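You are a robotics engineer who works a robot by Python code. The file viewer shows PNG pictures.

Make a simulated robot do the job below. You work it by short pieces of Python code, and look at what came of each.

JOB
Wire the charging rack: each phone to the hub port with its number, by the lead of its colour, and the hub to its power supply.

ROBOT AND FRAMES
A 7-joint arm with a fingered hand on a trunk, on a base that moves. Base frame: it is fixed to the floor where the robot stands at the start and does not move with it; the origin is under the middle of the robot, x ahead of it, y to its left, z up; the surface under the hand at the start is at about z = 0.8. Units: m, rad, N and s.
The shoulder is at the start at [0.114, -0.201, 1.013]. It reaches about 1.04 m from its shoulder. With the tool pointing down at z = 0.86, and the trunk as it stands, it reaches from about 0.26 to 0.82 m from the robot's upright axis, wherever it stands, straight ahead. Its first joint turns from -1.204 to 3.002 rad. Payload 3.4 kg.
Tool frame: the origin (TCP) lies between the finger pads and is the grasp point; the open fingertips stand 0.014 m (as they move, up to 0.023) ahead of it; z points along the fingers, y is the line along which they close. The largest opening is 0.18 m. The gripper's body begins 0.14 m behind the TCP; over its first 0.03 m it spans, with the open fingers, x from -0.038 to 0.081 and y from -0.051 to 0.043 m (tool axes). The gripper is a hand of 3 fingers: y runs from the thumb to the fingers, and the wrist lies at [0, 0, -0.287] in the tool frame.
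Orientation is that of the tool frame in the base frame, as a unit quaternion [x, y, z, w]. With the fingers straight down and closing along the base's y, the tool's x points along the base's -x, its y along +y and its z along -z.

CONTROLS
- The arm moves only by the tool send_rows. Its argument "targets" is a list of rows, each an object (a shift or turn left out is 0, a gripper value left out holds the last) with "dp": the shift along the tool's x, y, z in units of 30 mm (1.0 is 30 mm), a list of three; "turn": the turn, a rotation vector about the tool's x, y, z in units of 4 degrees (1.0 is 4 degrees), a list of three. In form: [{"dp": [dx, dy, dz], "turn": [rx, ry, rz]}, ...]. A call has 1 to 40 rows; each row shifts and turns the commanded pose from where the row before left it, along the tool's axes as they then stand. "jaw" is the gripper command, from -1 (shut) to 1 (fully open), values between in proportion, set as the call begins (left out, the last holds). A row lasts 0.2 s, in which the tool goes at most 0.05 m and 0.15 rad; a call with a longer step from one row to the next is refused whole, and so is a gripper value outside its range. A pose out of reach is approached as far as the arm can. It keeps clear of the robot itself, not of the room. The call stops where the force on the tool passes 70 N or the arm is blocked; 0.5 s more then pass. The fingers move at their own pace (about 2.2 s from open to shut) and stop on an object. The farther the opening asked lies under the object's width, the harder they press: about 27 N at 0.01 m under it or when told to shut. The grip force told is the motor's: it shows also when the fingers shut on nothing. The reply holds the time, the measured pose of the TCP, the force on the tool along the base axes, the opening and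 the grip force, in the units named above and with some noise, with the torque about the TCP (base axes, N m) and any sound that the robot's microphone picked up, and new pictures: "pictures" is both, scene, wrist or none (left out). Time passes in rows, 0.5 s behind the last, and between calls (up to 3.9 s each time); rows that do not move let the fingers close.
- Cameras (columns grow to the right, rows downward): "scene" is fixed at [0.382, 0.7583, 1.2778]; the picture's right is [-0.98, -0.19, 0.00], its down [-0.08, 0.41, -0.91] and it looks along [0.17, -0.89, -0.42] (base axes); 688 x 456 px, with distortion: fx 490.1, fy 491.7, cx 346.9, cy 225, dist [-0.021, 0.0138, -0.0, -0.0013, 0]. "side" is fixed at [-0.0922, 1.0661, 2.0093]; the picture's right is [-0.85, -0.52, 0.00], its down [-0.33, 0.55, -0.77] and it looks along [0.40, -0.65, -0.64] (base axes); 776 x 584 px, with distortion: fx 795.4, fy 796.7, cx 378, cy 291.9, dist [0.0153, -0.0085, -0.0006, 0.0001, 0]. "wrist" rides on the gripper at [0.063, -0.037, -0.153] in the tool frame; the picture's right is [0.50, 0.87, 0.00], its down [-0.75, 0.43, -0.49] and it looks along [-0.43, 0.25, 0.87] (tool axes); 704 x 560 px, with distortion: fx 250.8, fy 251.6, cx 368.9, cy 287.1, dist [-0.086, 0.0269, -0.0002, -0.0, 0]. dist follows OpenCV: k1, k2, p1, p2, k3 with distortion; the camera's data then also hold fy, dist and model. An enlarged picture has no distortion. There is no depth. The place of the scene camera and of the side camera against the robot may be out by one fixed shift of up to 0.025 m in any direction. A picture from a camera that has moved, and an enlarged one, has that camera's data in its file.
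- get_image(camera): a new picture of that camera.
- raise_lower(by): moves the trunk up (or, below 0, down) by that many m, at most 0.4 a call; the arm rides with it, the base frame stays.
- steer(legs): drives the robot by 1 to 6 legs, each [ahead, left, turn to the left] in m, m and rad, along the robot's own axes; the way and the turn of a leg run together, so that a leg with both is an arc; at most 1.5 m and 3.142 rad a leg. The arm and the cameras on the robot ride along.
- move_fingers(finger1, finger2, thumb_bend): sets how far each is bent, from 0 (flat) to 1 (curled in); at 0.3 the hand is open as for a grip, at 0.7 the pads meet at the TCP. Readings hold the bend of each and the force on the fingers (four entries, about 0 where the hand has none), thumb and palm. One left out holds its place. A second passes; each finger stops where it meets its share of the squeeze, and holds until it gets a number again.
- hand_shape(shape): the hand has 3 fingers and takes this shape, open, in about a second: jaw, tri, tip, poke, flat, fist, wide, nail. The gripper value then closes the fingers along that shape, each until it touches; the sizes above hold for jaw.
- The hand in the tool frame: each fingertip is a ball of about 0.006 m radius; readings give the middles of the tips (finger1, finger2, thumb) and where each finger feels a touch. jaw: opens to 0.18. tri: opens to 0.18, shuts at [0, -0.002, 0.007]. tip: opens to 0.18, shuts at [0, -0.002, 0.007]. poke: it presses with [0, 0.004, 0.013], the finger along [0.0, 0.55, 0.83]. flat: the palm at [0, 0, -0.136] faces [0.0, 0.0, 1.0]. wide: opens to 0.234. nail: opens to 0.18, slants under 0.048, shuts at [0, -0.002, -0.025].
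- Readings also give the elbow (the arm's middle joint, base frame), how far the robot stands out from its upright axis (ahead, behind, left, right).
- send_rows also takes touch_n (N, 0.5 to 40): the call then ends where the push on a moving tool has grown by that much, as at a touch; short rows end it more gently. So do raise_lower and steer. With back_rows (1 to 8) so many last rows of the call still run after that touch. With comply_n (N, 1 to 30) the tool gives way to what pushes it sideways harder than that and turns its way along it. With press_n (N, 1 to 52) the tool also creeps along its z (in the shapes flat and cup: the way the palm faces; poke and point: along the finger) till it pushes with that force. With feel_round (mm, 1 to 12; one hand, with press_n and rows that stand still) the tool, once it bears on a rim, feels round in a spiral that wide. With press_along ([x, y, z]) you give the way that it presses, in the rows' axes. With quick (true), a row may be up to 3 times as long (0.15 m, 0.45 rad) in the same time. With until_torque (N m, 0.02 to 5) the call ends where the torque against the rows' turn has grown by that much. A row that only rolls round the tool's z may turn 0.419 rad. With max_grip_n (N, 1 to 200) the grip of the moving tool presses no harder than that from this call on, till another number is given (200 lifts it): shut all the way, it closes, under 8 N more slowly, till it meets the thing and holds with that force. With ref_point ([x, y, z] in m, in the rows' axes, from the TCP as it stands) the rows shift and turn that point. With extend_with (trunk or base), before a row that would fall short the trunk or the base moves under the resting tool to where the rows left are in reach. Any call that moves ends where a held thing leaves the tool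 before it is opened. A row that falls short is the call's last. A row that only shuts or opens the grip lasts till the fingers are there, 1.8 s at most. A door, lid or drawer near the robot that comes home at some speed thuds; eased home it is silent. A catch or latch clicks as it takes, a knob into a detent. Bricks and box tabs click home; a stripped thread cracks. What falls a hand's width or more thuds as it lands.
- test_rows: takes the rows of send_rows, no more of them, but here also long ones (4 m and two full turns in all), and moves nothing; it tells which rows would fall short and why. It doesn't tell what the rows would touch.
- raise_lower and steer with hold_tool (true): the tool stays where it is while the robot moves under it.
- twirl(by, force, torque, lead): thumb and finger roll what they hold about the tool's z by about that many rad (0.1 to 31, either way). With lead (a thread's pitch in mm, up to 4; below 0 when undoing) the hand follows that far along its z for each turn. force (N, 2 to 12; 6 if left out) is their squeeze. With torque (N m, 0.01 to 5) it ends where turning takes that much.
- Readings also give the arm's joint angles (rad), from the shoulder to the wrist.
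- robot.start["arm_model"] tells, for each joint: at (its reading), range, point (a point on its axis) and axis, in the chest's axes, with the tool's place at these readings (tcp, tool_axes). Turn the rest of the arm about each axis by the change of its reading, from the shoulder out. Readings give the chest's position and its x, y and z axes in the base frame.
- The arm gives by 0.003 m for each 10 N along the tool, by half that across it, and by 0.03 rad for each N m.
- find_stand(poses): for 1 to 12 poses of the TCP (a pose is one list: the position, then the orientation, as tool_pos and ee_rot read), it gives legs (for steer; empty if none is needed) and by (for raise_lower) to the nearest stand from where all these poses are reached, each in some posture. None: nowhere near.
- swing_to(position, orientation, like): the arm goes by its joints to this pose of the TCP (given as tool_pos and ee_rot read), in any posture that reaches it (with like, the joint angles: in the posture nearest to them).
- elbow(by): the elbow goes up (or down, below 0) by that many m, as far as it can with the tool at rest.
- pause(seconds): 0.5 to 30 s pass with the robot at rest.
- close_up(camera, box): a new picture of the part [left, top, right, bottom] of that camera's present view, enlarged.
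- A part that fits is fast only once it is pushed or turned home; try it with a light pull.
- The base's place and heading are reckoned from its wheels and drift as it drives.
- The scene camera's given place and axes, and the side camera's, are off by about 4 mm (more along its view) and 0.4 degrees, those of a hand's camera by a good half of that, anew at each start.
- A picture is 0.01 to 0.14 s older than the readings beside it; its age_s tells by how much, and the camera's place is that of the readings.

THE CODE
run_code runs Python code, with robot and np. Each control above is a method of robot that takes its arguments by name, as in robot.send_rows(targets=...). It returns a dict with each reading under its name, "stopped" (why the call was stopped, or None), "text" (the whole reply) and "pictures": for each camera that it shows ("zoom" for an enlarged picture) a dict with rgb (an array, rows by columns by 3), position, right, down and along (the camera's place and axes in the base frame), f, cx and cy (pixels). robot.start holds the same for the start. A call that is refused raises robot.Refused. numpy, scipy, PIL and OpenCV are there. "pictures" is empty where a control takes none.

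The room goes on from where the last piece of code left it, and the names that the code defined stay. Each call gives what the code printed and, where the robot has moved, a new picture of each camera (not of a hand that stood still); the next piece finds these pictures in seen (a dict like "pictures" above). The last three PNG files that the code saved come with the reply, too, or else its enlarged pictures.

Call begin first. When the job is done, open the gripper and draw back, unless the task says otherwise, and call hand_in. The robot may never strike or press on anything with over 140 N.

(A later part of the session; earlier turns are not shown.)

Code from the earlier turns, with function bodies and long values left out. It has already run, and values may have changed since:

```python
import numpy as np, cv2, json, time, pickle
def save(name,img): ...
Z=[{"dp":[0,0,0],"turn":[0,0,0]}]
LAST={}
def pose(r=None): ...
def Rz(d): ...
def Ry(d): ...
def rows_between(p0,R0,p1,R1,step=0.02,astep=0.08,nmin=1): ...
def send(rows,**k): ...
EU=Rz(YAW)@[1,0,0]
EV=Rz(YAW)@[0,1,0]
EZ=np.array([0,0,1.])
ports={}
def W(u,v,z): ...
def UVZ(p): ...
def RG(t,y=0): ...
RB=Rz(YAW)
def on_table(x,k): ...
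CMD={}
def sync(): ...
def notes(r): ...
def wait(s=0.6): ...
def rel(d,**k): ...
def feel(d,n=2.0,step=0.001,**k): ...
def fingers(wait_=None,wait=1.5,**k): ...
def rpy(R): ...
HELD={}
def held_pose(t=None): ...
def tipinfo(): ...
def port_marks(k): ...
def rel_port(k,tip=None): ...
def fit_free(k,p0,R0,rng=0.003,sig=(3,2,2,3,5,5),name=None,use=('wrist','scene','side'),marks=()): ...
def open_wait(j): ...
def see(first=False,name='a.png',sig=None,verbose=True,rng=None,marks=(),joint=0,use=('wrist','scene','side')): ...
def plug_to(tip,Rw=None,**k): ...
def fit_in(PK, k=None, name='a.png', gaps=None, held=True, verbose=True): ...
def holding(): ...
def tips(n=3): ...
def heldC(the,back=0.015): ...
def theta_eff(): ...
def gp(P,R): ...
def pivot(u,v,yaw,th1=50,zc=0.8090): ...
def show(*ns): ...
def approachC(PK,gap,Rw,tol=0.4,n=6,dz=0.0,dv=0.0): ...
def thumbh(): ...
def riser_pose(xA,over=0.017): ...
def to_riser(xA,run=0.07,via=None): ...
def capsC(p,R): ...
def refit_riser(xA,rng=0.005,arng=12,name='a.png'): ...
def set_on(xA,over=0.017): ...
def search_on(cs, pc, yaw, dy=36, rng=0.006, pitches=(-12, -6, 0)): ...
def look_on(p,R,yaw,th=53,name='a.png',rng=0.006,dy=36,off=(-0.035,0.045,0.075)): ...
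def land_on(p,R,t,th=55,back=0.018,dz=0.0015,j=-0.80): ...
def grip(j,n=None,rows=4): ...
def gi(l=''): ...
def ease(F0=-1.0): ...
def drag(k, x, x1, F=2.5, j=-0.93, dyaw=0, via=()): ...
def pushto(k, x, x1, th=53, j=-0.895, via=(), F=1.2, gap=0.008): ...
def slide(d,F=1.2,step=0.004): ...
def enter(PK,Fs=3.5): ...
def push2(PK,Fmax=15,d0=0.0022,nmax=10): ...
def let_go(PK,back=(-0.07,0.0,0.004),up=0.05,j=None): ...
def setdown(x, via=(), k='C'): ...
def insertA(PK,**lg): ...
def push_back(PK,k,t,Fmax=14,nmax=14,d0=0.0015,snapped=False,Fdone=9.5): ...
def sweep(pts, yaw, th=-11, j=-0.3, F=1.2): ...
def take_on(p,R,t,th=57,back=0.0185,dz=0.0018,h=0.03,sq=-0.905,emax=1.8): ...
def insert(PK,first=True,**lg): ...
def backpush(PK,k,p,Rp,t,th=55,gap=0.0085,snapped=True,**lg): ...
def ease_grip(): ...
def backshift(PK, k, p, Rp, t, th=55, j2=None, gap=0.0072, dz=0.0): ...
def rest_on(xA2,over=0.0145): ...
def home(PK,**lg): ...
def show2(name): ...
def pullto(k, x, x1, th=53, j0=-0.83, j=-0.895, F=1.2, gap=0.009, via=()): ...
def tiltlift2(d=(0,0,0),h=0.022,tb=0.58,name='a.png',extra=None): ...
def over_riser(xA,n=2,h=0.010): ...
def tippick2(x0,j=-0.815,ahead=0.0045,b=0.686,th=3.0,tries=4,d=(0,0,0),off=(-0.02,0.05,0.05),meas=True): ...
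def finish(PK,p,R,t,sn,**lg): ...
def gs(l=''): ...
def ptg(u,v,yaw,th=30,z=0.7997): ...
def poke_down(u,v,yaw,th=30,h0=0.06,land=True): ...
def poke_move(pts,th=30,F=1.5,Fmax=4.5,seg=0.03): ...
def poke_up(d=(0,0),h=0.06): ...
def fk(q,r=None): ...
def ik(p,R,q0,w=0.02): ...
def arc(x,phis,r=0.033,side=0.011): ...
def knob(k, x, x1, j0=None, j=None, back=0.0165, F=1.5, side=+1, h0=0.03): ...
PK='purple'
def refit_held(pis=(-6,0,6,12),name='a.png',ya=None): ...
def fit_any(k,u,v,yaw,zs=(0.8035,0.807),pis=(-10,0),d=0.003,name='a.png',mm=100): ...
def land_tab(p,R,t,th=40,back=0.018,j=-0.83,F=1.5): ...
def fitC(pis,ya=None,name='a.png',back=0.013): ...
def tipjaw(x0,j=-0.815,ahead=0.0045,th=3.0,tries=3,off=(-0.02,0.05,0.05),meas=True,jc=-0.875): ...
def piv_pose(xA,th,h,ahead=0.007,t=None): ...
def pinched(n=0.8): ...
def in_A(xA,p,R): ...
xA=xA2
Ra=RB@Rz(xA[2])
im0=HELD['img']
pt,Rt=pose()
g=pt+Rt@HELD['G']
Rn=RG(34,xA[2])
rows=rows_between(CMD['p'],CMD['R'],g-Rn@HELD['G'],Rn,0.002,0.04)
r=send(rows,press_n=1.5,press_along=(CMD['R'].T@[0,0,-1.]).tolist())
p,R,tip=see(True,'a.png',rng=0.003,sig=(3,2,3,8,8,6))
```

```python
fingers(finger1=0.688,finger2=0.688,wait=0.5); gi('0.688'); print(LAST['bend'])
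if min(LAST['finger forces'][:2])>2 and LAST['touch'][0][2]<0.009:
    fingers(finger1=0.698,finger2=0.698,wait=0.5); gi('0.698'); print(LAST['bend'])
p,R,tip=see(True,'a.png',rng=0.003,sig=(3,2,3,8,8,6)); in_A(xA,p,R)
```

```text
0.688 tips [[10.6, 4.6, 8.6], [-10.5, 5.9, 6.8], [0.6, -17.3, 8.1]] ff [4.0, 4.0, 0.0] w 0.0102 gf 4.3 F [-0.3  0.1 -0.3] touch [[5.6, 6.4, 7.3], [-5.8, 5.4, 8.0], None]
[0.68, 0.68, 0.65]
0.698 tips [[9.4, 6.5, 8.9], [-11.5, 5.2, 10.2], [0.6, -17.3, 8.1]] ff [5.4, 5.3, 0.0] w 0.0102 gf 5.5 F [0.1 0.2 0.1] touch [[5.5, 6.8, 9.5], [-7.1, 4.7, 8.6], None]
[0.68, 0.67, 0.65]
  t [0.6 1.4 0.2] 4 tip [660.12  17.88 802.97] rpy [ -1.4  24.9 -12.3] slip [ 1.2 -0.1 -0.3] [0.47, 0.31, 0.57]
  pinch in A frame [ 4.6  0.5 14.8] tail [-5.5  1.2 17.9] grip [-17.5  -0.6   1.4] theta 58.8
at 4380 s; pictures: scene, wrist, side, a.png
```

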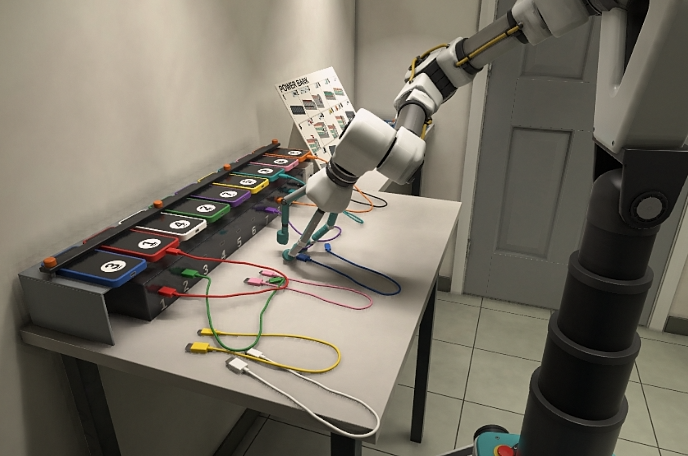

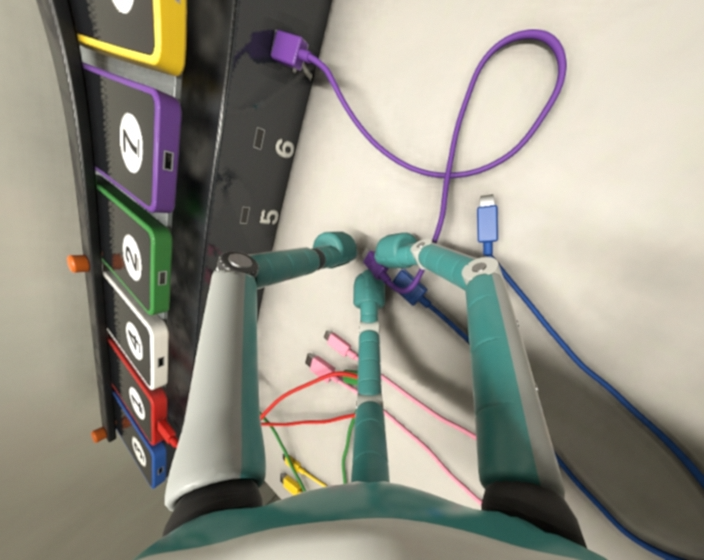

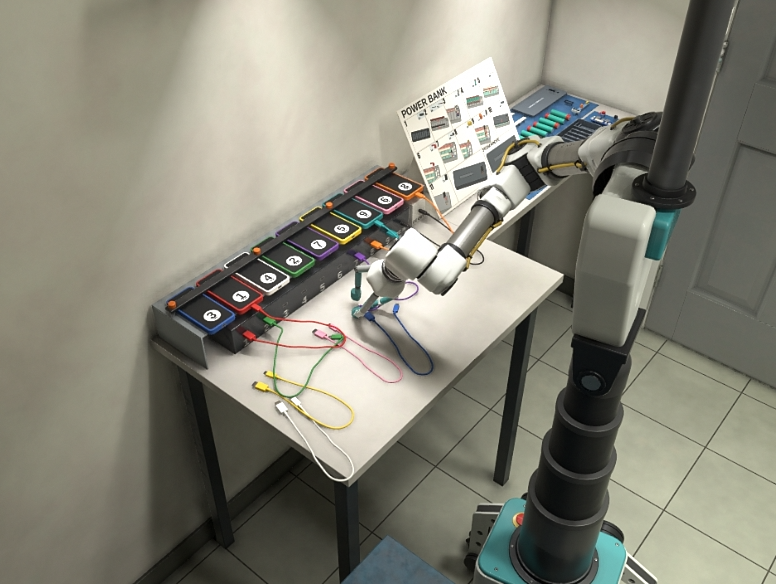

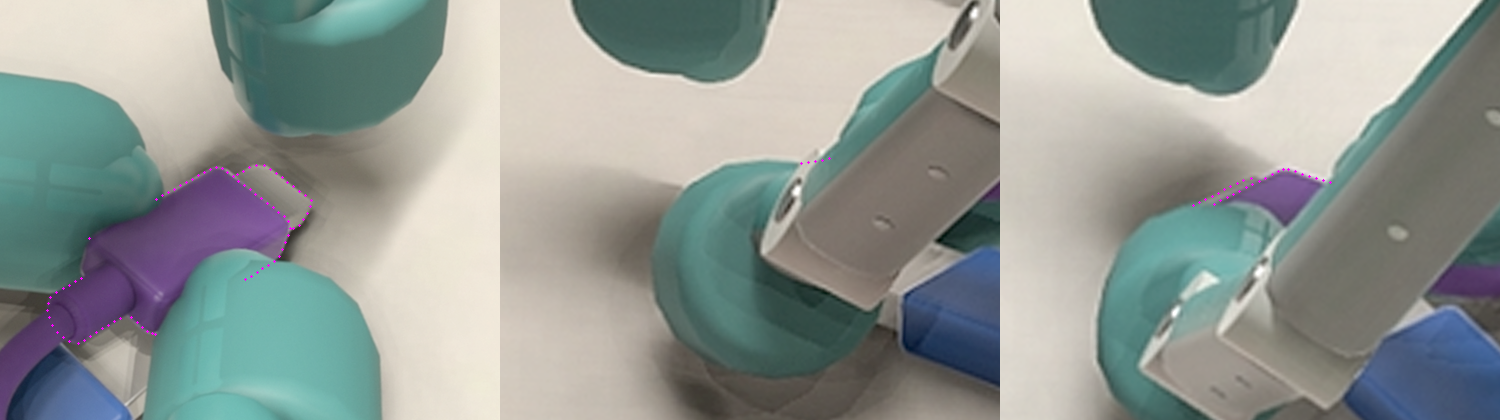

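```python
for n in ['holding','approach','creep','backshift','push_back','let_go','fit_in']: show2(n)
HELD['G']=np.array([-0.0008,0.0058,0.009])
rel([0,0,0.012],step=0.003,lrn=False,w=0)
plug_to(W(0.675,0.012,0.85),RB@Rz(-6),step=0.005,w=0); pinched()
plug_to(ports[PK]-0.04*EU,step=0.005); pinched(); gs('carried')
p,R,tip=see(True,marks=[port_marks(PK)],sig=(2,2,2,4,6,5),rng=0.003)
```

```text
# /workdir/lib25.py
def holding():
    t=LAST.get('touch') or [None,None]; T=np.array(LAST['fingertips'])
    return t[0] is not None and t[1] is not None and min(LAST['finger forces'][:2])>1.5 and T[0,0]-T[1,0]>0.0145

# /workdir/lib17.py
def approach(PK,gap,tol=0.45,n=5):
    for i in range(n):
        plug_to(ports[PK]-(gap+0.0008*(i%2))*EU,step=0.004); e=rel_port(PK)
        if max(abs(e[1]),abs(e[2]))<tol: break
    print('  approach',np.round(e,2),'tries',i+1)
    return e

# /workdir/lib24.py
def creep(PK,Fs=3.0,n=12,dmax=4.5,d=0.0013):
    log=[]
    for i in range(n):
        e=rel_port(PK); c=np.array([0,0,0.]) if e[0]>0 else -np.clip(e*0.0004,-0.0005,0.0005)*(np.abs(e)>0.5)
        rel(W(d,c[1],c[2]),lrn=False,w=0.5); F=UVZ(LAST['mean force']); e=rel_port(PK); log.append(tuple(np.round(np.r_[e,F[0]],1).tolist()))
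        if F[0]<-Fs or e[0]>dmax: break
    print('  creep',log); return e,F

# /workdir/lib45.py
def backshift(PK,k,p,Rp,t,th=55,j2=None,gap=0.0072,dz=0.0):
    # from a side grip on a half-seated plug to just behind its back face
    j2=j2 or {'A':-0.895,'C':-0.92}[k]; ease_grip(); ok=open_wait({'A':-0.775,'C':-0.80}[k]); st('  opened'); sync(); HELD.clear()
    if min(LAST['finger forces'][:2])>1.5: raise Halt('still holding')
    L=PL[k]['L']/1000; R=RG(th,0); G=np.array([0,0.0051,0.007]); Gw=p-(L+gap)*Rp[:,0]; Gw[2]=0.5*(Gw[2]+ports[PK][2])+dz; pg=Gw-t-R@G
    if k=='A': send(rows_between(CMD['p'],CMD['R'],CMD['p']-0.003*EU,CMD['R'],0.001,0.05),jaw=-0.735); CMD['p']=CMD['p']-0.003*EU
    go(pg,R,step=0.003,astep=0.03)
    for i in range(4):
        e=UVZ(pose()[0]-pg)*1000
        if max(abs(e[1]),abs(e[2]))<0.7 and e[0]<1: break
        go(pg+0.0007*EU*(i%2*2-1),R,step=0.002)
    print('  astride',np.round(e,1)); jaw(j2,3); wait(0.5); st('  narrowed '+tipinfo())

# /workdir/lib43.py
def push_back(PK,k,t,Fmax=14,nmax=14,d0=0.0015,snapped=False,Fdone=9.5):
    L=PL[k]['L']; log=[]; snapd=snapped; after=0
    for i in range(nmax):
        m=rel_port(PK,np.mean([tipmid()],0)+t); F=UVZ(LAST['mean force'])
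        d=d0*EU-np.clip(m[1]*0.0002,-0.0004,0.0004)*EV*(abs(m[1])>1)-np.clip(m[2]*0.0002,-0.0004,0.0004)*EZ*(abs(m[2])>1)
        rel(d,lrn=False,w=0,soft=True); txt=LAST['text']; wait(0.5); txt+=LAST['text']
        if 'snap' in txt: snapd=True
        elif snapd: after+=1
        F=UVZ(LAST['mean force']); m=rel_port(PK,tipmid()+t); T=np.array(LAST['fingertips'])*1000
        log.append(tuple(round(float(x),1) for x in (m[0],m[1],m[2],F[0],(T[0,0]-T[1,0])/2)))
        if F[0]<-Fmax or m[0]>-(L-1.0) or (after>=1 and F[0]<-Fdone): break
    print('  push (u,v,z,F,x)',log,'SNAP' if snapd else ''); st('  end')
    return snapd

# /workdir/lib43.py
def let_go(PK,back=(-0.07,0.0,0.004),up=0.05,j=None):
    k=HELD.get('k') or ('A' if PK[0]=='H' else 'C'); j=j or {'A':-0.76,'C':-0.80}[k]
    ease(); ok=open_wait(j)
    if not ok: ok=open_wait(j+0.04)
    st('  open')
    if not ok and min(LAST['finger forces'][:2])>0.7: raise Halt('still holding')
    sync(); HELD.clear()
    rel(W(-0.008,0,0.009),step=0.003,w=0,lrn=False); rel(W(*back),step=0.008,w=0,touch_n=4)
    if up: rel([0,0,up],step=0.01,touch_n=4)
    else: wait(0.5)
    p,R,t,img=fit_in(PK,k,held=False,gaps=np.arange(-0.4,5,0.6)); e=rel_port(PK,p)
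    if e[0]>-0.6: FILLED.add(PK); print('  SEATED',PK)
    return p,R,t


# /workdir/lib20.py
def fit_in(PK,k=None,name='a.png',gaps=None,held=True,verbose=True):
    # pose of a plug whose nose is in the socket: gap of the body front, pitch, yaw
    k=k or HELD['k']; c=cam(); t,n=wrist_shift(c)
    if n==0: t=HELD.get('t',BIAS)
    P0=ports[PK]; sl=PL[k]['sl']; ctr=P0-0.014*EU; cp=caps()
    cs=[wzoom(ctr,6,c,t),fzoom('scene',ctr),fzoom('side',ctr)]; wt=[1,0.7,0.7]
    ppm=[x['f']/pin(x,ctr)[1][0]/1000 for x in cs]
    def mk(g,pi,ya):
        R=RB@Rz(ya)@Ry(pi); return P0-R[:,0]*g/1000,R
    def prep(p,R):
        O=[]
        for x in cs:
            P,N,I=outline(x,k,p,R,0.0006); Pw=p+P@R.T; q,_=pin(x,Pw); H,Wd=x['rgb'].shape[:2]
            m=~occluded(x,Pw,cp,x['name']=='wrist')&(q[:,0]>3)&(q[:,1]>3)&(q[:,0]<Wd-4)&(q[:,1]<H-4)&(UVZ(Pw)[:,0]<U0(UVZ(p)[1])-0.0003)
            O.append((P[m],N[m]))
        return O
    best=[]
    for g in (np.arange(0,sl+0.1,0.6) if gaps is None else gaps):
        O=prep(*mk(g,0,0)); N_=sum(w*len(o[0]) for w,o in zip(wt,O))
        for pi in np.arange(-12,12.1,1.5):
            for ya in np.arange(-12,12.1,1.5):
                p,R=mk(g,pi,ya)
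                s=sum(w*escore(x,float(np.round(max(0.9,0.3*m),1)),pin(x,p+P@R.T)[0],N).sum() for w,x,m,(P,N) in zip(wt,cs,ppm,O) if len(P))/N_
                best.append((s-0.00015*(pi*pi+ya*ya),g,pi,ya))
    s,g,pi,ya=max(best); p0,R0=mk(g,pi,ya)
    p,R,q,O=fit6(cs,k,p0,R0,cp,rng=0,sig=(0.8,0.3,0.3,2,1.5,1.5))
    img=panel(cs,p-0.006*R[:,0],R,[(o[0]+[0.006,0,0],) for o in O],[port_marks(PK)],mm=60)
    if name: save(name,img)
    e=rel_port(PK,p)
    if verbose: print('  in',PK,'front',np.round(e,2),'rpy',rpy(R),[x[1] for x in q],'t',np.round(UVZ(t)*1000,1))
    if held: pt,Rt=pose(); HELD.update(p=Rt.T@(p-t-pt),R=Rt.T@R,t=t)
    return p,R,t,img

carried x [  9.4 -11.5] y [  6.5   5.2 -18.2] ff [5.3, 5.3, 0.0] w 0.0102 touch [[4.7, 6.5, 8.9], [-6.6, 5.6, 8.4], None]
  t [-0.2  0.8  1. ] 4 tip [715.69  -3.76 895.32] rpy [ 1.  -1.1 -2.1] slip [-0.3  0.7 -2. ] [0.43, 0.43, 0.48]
at 4387 s; pictures: scene, wrist, side, a.png
```

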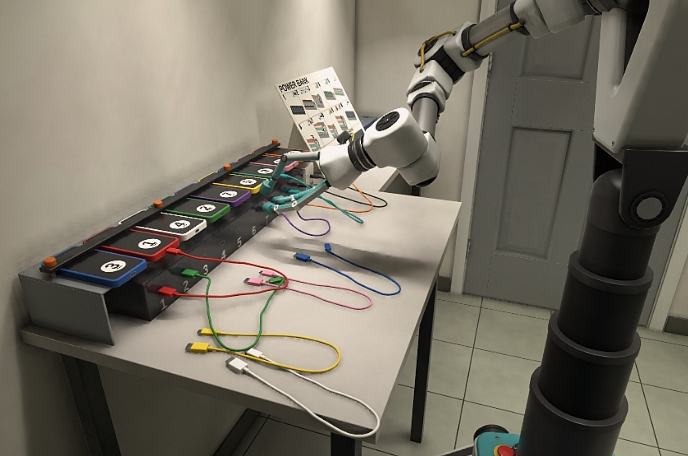

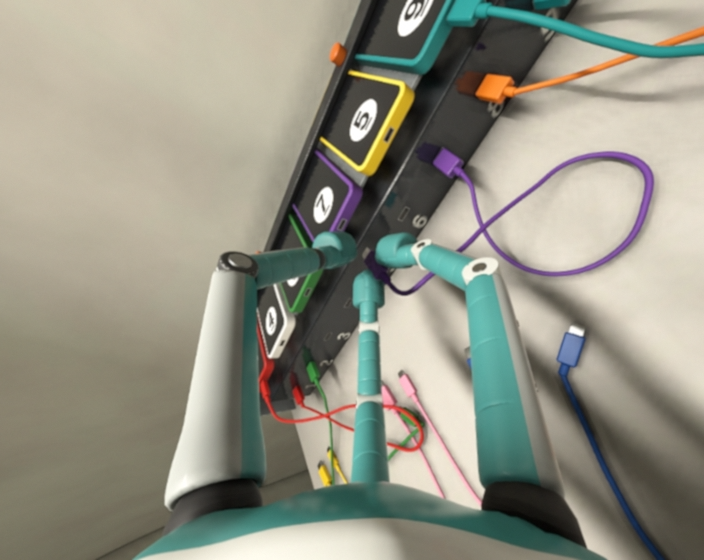

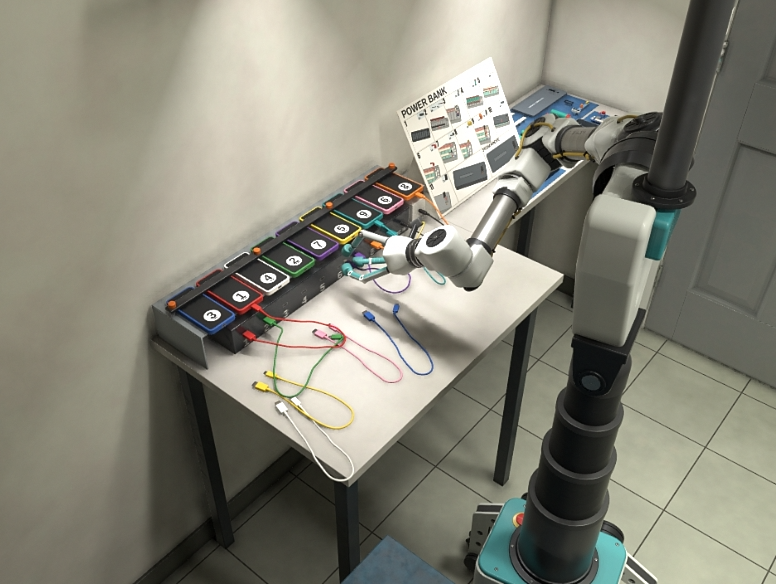

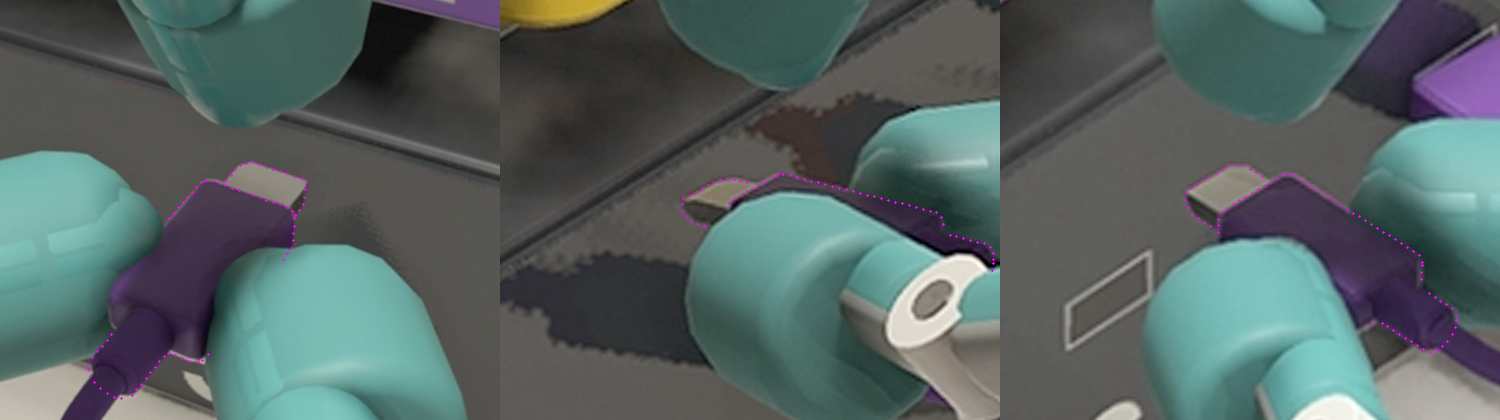

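```python
print('grip',np.round(HELD['R'].T@(HELD['G']-HELD['p'])*1000,1),theta_eff())
p,R,t=enter(PK,Fs=2.5); gs('entered')
```

```text
grip [-16.1  -1.    3.3] 57.76812458358381
  t [0.3 0.1 1.2] 4 tip [746.16  -2.69 896.85] rpy [-0.2  0.1  0.1] slip [-0.6 -0.6  0.2] [0.47, 0.42, 0.46]
  approach [-5.4  -0.83  0.03] tries 3
  t [0.5 0.6 2.4] 4 tip [752.55  -2.57 897.63] rpy [ 0.9 -0.3 -0.6] slip [-0.9  0.5 -0.9] [0.46, 0.43, 0.47]
  before [-5.99  0.23  0.33]
  creep [(-4.3, -0.1, 0.3, 0.1), (-2.7, -0.0, 0.3, -0.2), (-2.0, -0.1, -0.2, -0.3), (-0.2, -0.4, 0.2, -0.9), (-0.2, -0.4, 0.1, -1.0), (0.1, 1.2, 0.4, -2.5), (2.0, 1.2, 1.2, -3.5)]
  crept p [734.2  -3.9 909.8] F [-3.5  0.4  0.2] b [0.67, 0.67, 0.65] ff [5.6, 5.9, 0.1] touch [[4.8, 7.3, 8.6], [-7.2, 6.0, 9.5], None]
  in purple front [-5.32  0.04 -0.17] rpy [2.  0.8 0.1] [0.42, 0.42, 0.4] t [0.4 1.2 1.3]
entered x [ 10.7 -11.7] y [  7.    6.4 -18.2] ff [5.6, 5.9, 0.1] w 0.0111 touch [[4.8, 7.3, 8.6], [-7.2, 6.0, 9.5], None]
at 4400 s; pictures: scene, wrist, side, a.png
```

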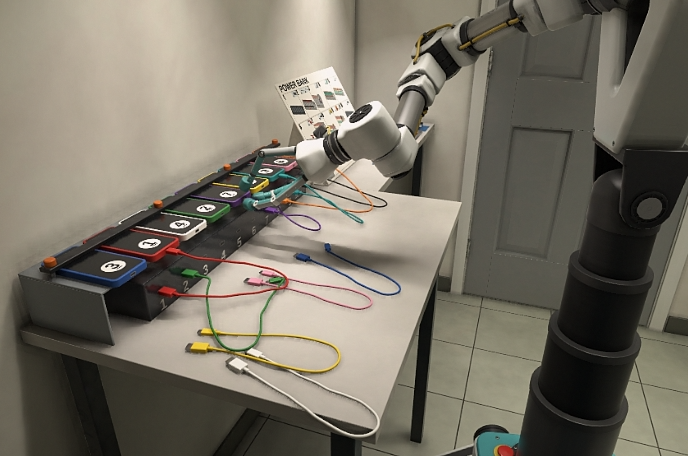

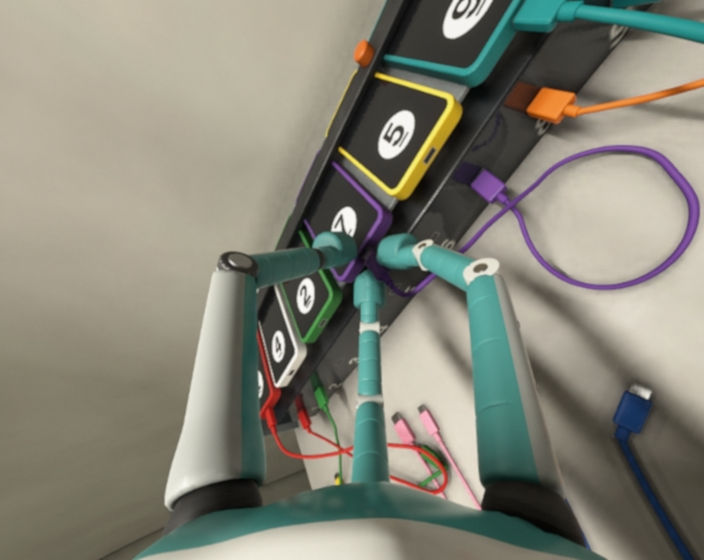

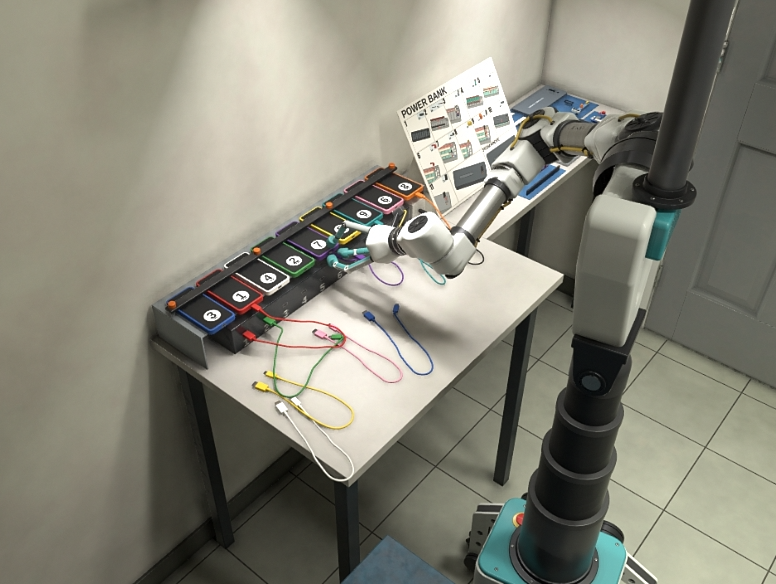

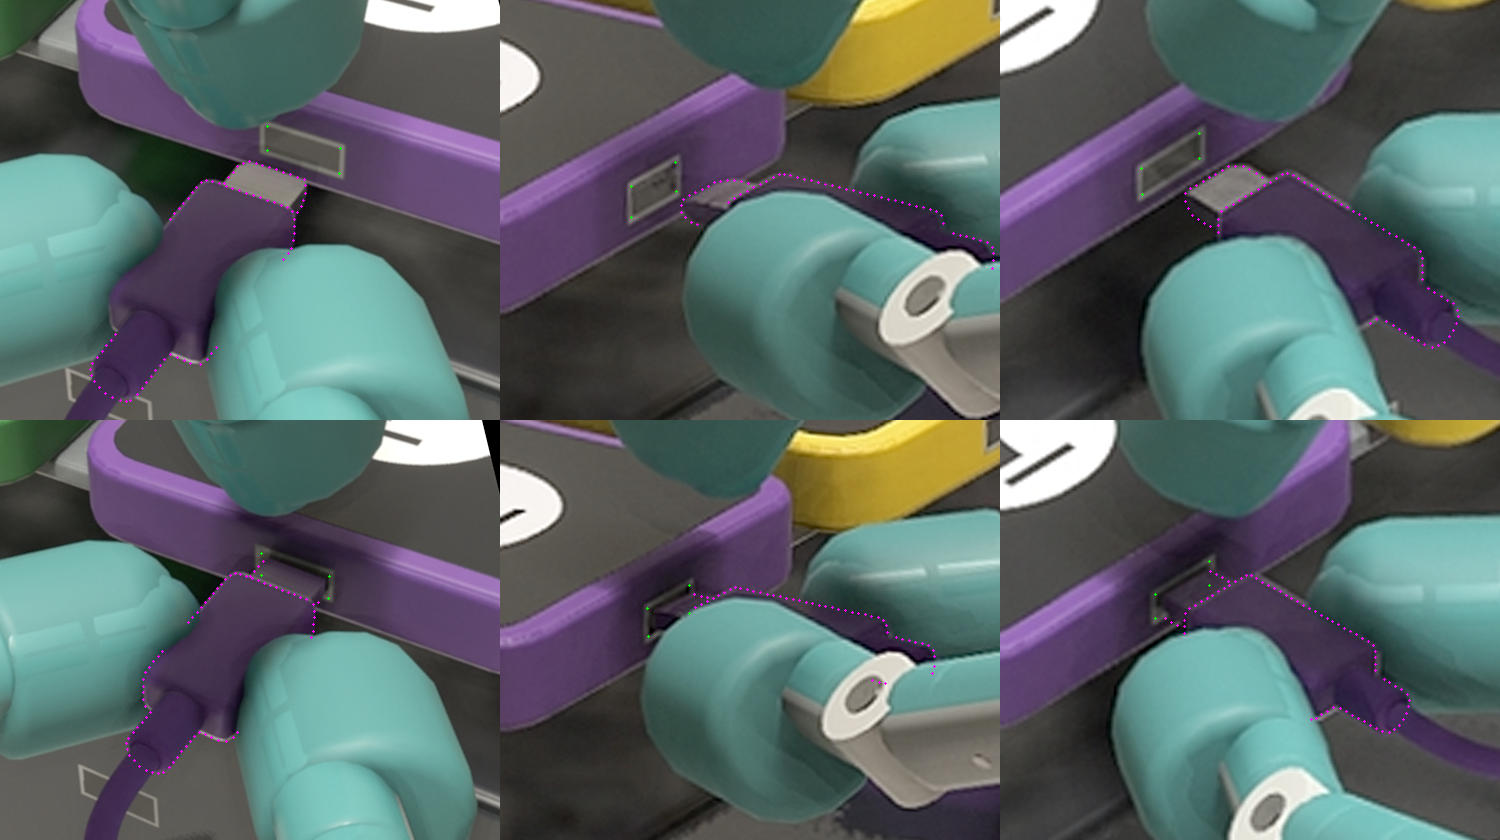

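```python
log=[]
for i in range(6):
    F=UVZ(LAST['mean force'])
    d=0.0009*EU+np.clip(F[1]*0.0002,-0.0004,0.0004)*EV*(abs(F[1])>1)+np.clip(F[2]*0.0002,-0.0004,0.0004)*EZ*(abs(F[2])>0.8)
    rel(d,lrn=False,w=0.5,soft=True); F=UVZ(LAST['mean force']); e=rel_port(PK); print(np.round(e,1),np.round(F,1),'snap' in LAST['text']); 
    if F[0]<-6.5 or e[0]>4.6 or not holding(): break
gs('pushed'); p,R,t,img=fit_in(PK); print('grip',np.round(HELD['R'].T@(HELD['G']-HELD['p'])*1000,1))
```

```text
[2.1 0.2 0.4] [-4.4  0.  -0.3] False
[2.3 0.1 0.2] [-4.8 -0.2  0.5] False
[ 3.2  0.1 -0.8] [-5.1 -0.2 -0.3] False
[ 6.4 -0.7 -1.6] [-1.4  0.3 -0.9] False
pushed x [ 6.7 -8.6] y [  8.5   4.8 -18.2] ff [3.5, 3.6, 0.0] w 0.0109 touch [[5.8, 6.2, 7.8], [-6.4, 6.5, 9.0], None]
  in purple front [-5.45  0.08 -0.14] rpy [ 1.9  2.1 -1.2] [0.41, 0.45, 0.41] t [1.1 0.7 1. ]
grip [-8.4 -0.4  2.3]
at 4404 s; pictures: scene, wrist, side, a.png
```

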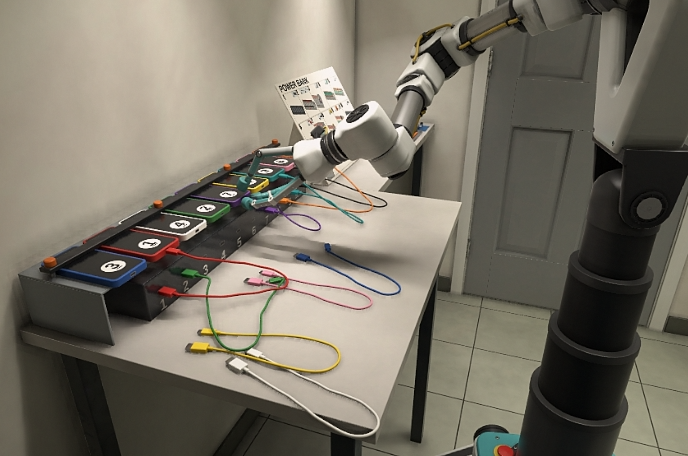

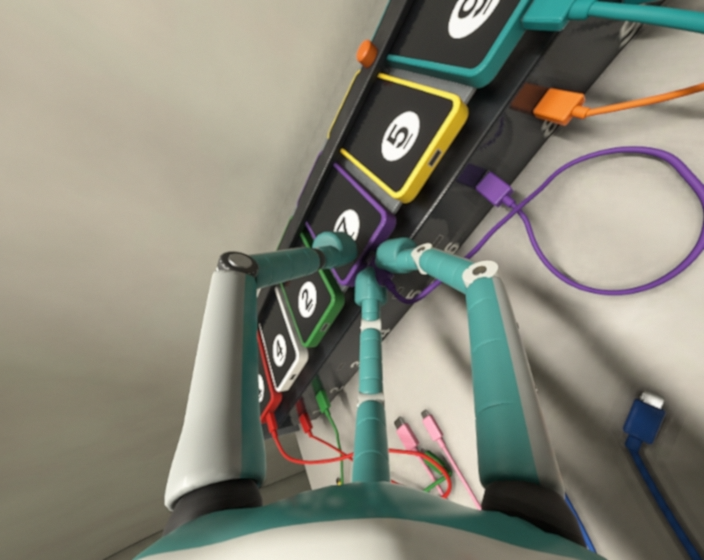

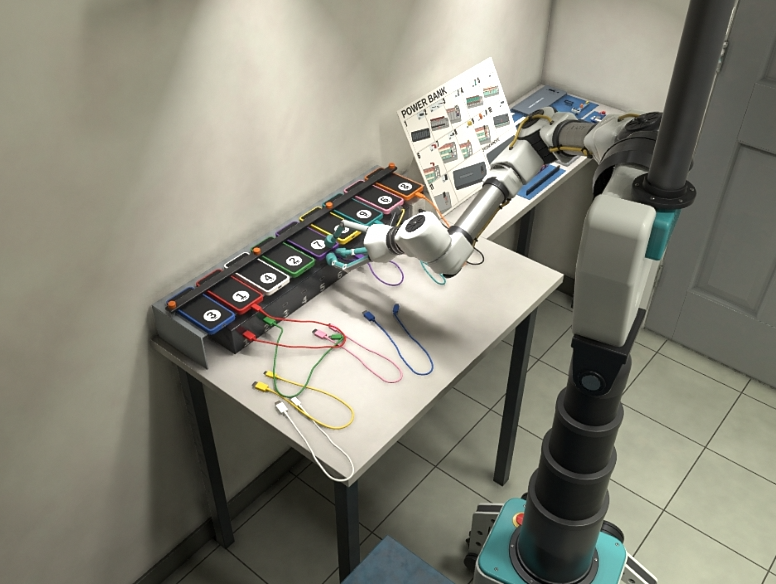

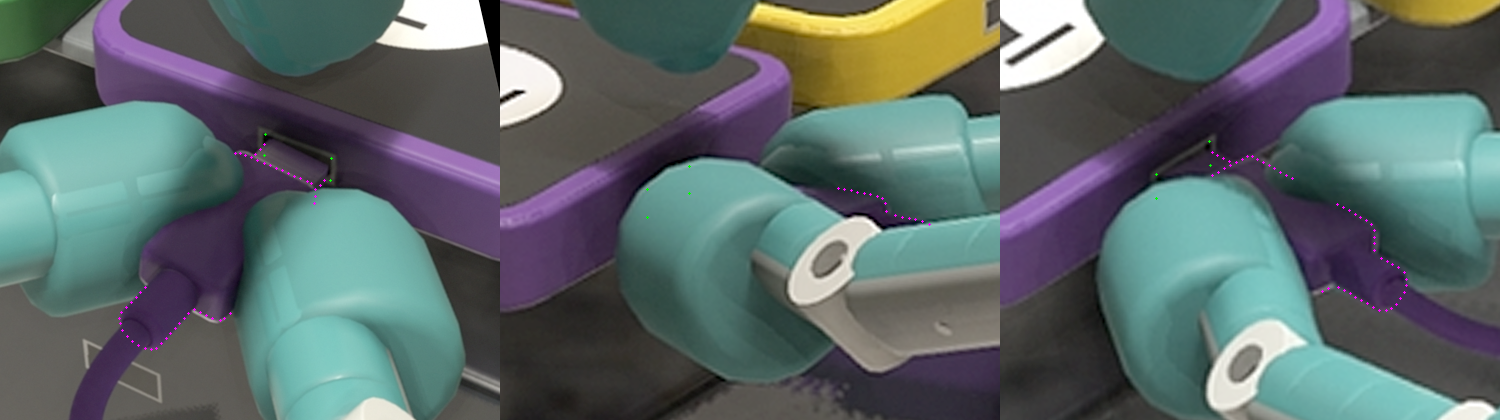

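```python
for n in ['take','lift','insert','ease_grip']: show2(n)
rel(-0.012*EU,step=0.002,lrn=False,w=0,soft=True); gs('out')
if min(LAST['finger forces'][:2])>0.8:
    plug_to(W(0.715,0.0,0.87),step=0.006,w=0); plug_to(W(0.675,0.012,0.826),RB@Rz(-8),step=0.006); gs('low')
    p,R,tip=see(True,sig=(2,2,2,6,6,5),rng=0.003); print('grip',np.round(HELD['R'].T@(HELD['G']-HELD['p'])*1000,1),theta_eff())
```

```text
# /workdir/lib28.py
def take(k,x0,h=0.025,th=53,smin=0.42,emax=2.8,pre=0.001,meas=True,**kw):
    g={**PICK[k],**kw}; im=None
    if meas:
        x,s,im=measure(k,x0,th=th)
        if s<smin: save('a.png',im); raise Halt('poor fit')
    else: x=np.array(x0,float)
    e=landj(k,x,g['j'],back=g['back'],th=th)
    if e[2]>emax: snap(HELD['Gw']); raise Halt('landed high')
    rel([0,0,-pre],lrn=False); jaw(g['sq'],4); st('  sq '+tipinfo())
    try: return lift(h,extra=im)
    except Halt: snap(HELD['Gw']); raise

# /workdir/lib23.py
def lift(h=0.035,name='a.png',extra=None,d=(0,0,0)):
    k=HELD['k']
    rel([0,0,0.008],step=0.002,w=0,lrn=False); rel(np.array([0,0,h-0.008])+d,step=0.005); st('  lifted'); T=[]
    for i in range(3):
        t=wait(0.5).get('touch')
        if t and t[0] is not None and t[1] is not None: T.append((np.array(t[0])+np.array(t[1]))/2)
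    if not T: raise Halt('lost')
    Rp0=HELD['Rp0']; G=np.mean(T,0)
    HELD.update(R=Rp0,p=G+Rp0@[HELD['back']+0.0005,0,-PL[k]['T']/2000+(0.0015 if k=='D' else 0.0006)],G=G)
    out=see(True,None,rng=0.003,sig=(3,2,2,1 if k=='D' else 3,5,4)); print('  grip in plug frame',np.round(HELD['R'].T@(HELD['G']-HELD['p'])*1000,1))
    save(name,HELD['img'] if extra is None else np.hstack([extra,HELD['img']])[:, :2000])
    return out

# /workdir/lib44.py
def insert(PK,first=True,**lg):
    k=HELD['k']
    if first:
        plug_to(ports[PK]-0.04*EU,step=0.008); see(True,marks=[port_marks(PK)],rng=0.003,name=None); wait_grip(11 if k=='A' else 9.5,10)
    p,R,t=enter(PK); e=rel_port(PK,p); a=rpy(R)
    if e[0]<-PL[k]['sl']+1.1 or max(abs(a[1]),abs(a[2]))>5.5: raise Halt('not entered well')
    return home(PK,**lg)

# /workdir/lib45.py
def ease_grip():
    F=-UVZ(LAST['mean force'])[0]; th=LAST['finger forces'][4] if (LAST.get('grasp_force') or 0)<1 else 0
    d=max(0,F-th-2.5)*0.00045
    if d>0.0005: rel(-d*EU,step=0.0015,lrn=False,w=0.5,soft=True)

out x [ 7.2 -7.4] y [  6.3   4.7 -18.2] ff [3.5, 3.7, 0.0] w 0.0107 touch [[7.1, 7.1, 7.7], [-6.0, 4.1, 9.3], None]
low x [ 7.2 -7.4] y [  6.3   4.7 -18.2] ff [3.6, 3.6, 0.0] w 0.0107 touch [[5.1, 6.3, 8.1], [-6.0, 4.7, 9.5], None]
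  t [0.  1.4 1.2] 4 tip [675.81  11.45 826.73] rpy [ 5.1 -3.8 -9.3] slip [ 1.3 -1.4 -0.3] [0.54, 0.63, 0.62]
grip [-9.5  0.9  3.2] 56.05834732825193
at 4411 s; pictures: scene, wrist, side, a.png
```

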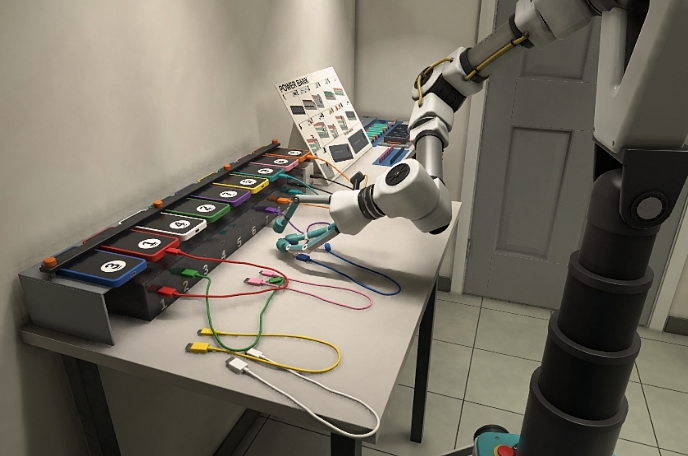

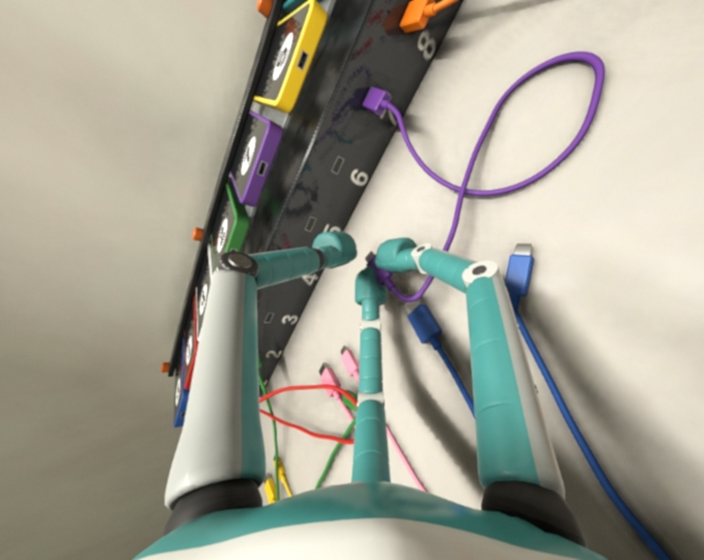

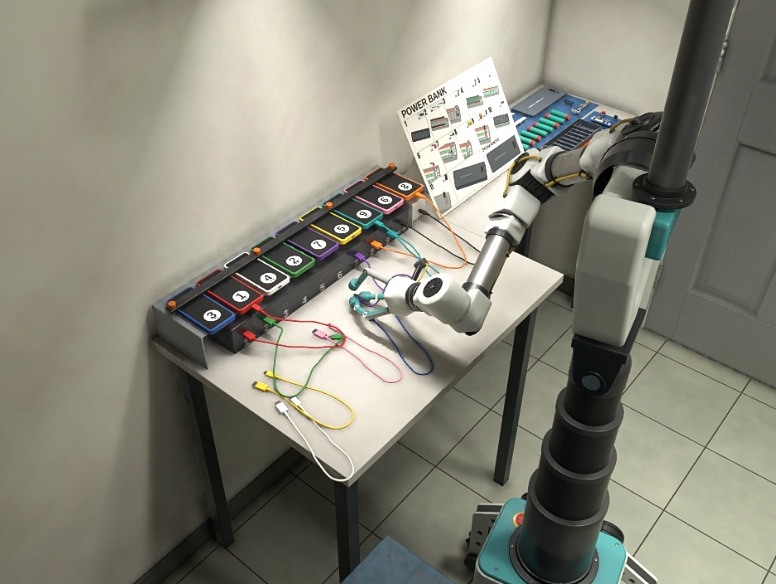

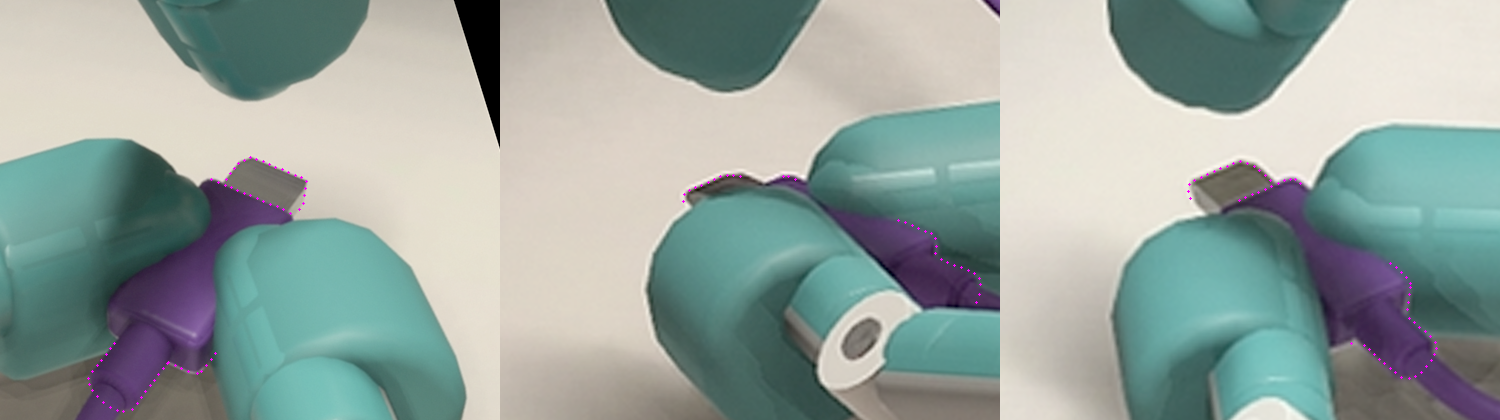

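```python
src='''
def ramp_pose(xA,front=0.027,pi=17):
    pa,Ra=on_table(xA,'A'); R=RB@Rz(xA[2])@Ry(pi); tip=pa+(front+0.0067)*Ra[:,0]; tip[2]=0.7997+0.0016
    return tip,R
'''
open('/workdir/lib60.py','w').write(src); exec(src)
xA,s=refit_riser(xA,0.005,8,name=None)
tip,Rw=ramp_pose(xA)
plug_to(tip+[0,0,0.012],Rw,step=0.004); pinched()
p,R,tp=see(True,None,rng=0.0024,sig=(2,2,2,5,6,6)); xA,s=refit_riser(xA,0.003,6,name=None); in_A(xA,p,R)
tip,Rw=ramp_pose(xA)
for i in range(4):
    plug_to(tip+[0,0,0.005+0.001*(i%2)],Rw,step=0.003); p,R=held_pose(HELD['t']); e=RB.T@(p+0.0067*R[:,0]-tip)*1000; print(np.round(e,1))
    if abs(e[0])<1.3 and abs(e[1])<1.0: break
feel([0,0,-0.008],0.9); gi('down'); print(tipinfo())
p,R,tp=see(True,'a.png',rng=0.0024,sig=(2,2,2,5,6,6)); in_A(xA,p,R)
```

```text
riser [628.4  24.  -13.8] 0.54
  t [ 0.7 -0.3  0.8] 4 tip [661.75  16.37 814.62] rpy [  0.8  16.6 -13.5] slip [-1.3  2.2  0.9] [0.48, 0.53, 0.69]
  riser [628.5  23.9 -13.7] 0.59
  pinch in A frame [20.6 -0.6 21.4] tail [ 0.8  0.4 24.8] grip [-8.1 -1.1  2.4] theta 55.5
[-0.2  0.4  5.2]
down tips [[7.2, 6.3, 8.7], [-7.4, 4.0, 9.3], [0.4, -18.2, 7.5]] ff [4.1, 3.8, 0.1] w 0.0102 gf 4.0 F [0.1 0.1 0.6] touch [[5.9, 6.7, 8.6], [-6.1, 5.5, 8.9], None]
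x [ 7.2 -7.4] h [8.1 7.6]
  t [0.5 0.2 0.6] 4 tip [662.65  16.29 801.23] rpy [ -1.6  17.2 -13.3] slip [ 1.5 -0.2  0.7] [0.49, 0.59, 0.61]
  pinch in A frame [19.9 -0.3  8. ] tail [ 1.8  0.5 11.8] grip [-9.6 -1.   1.7] theta 55.5
at 4418 s; pictures: scene, wrist, side, a.png
```

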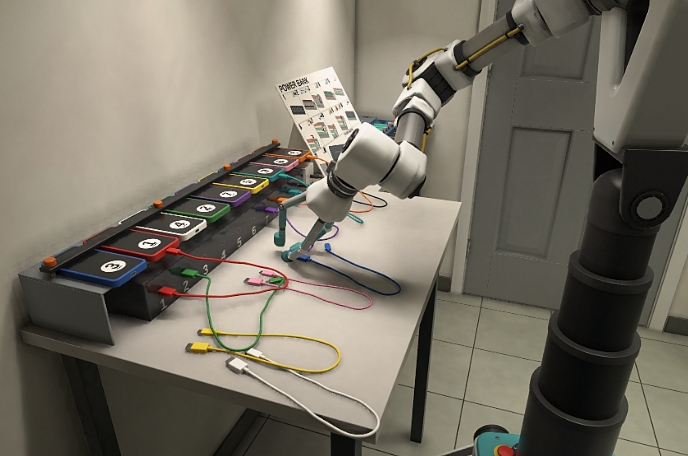

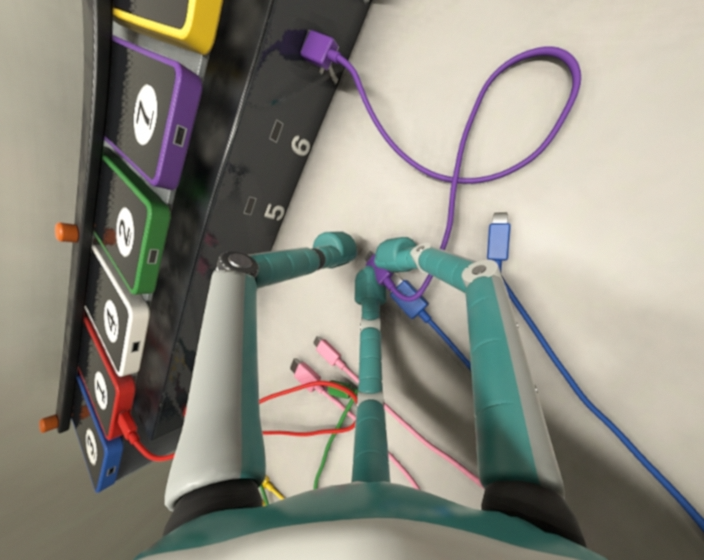

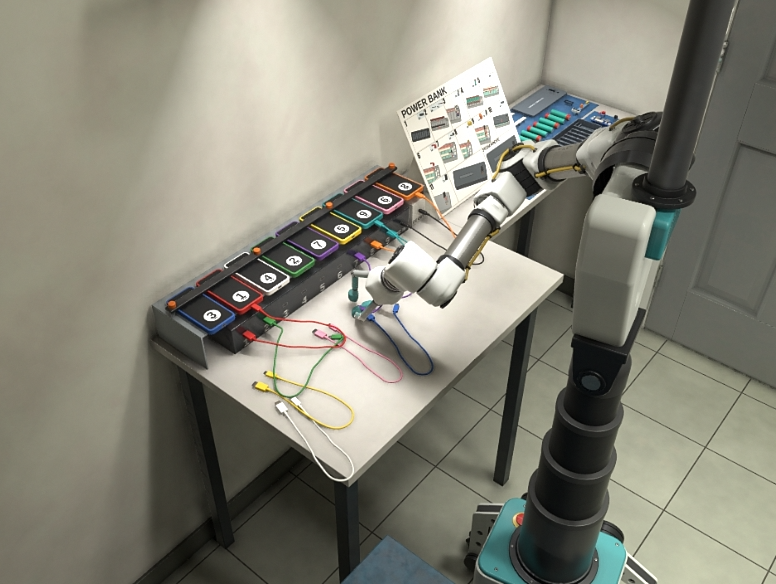

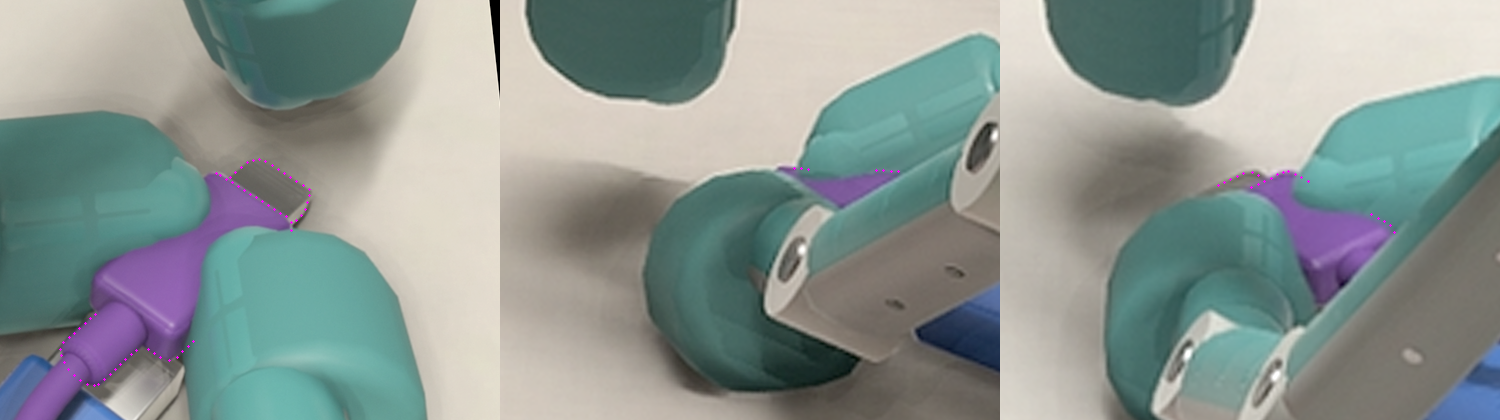

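```python
ok=open_wait(-0.84); gi('open'); print(ok,tipinfo())
p,R,q,t,img=fit_free('C',p,R,rng=0.0024,sig=(2,2,2,6,6,8),name='a.png')
pa,Ra=on_table(xA,'A'); pa[2]=0.7997; pt,Rt=pose()
print(np.round(Ra.T@(p-pa)*1000,1),rpy(R),q,'tips',np.round((pt+t+tips(2)@Rt.T-p)@R*1000,1).tolist())
```

```text
open tips [[7.8, 7.7, 7.9], [-8.8, 5.7, 7.9], [-0.2, -14.1, 6.5]] ff [0.6, 1.6, 0.0] w 0.0099 gf 0.0 F [ 0.2 -0.2  1.8] touch [[6.3, 8.8, 12.9], [-6.9, 8.2, 14.0], None]
False x [ 7.8 -8.8] h [8.1 7.6]
[27.9  1.4  3.2] [-1.9 15.6 -6. ] [(137, 0.46), (30, 0.63), (78, 0.47)] tips [[-12.8, -10.9, 2.1], [-9.6, 6.8, 1.9], [-0.3, -1.2, 19.6]]
at 4426 s; pictures: scene, wrist, side, a.png
```

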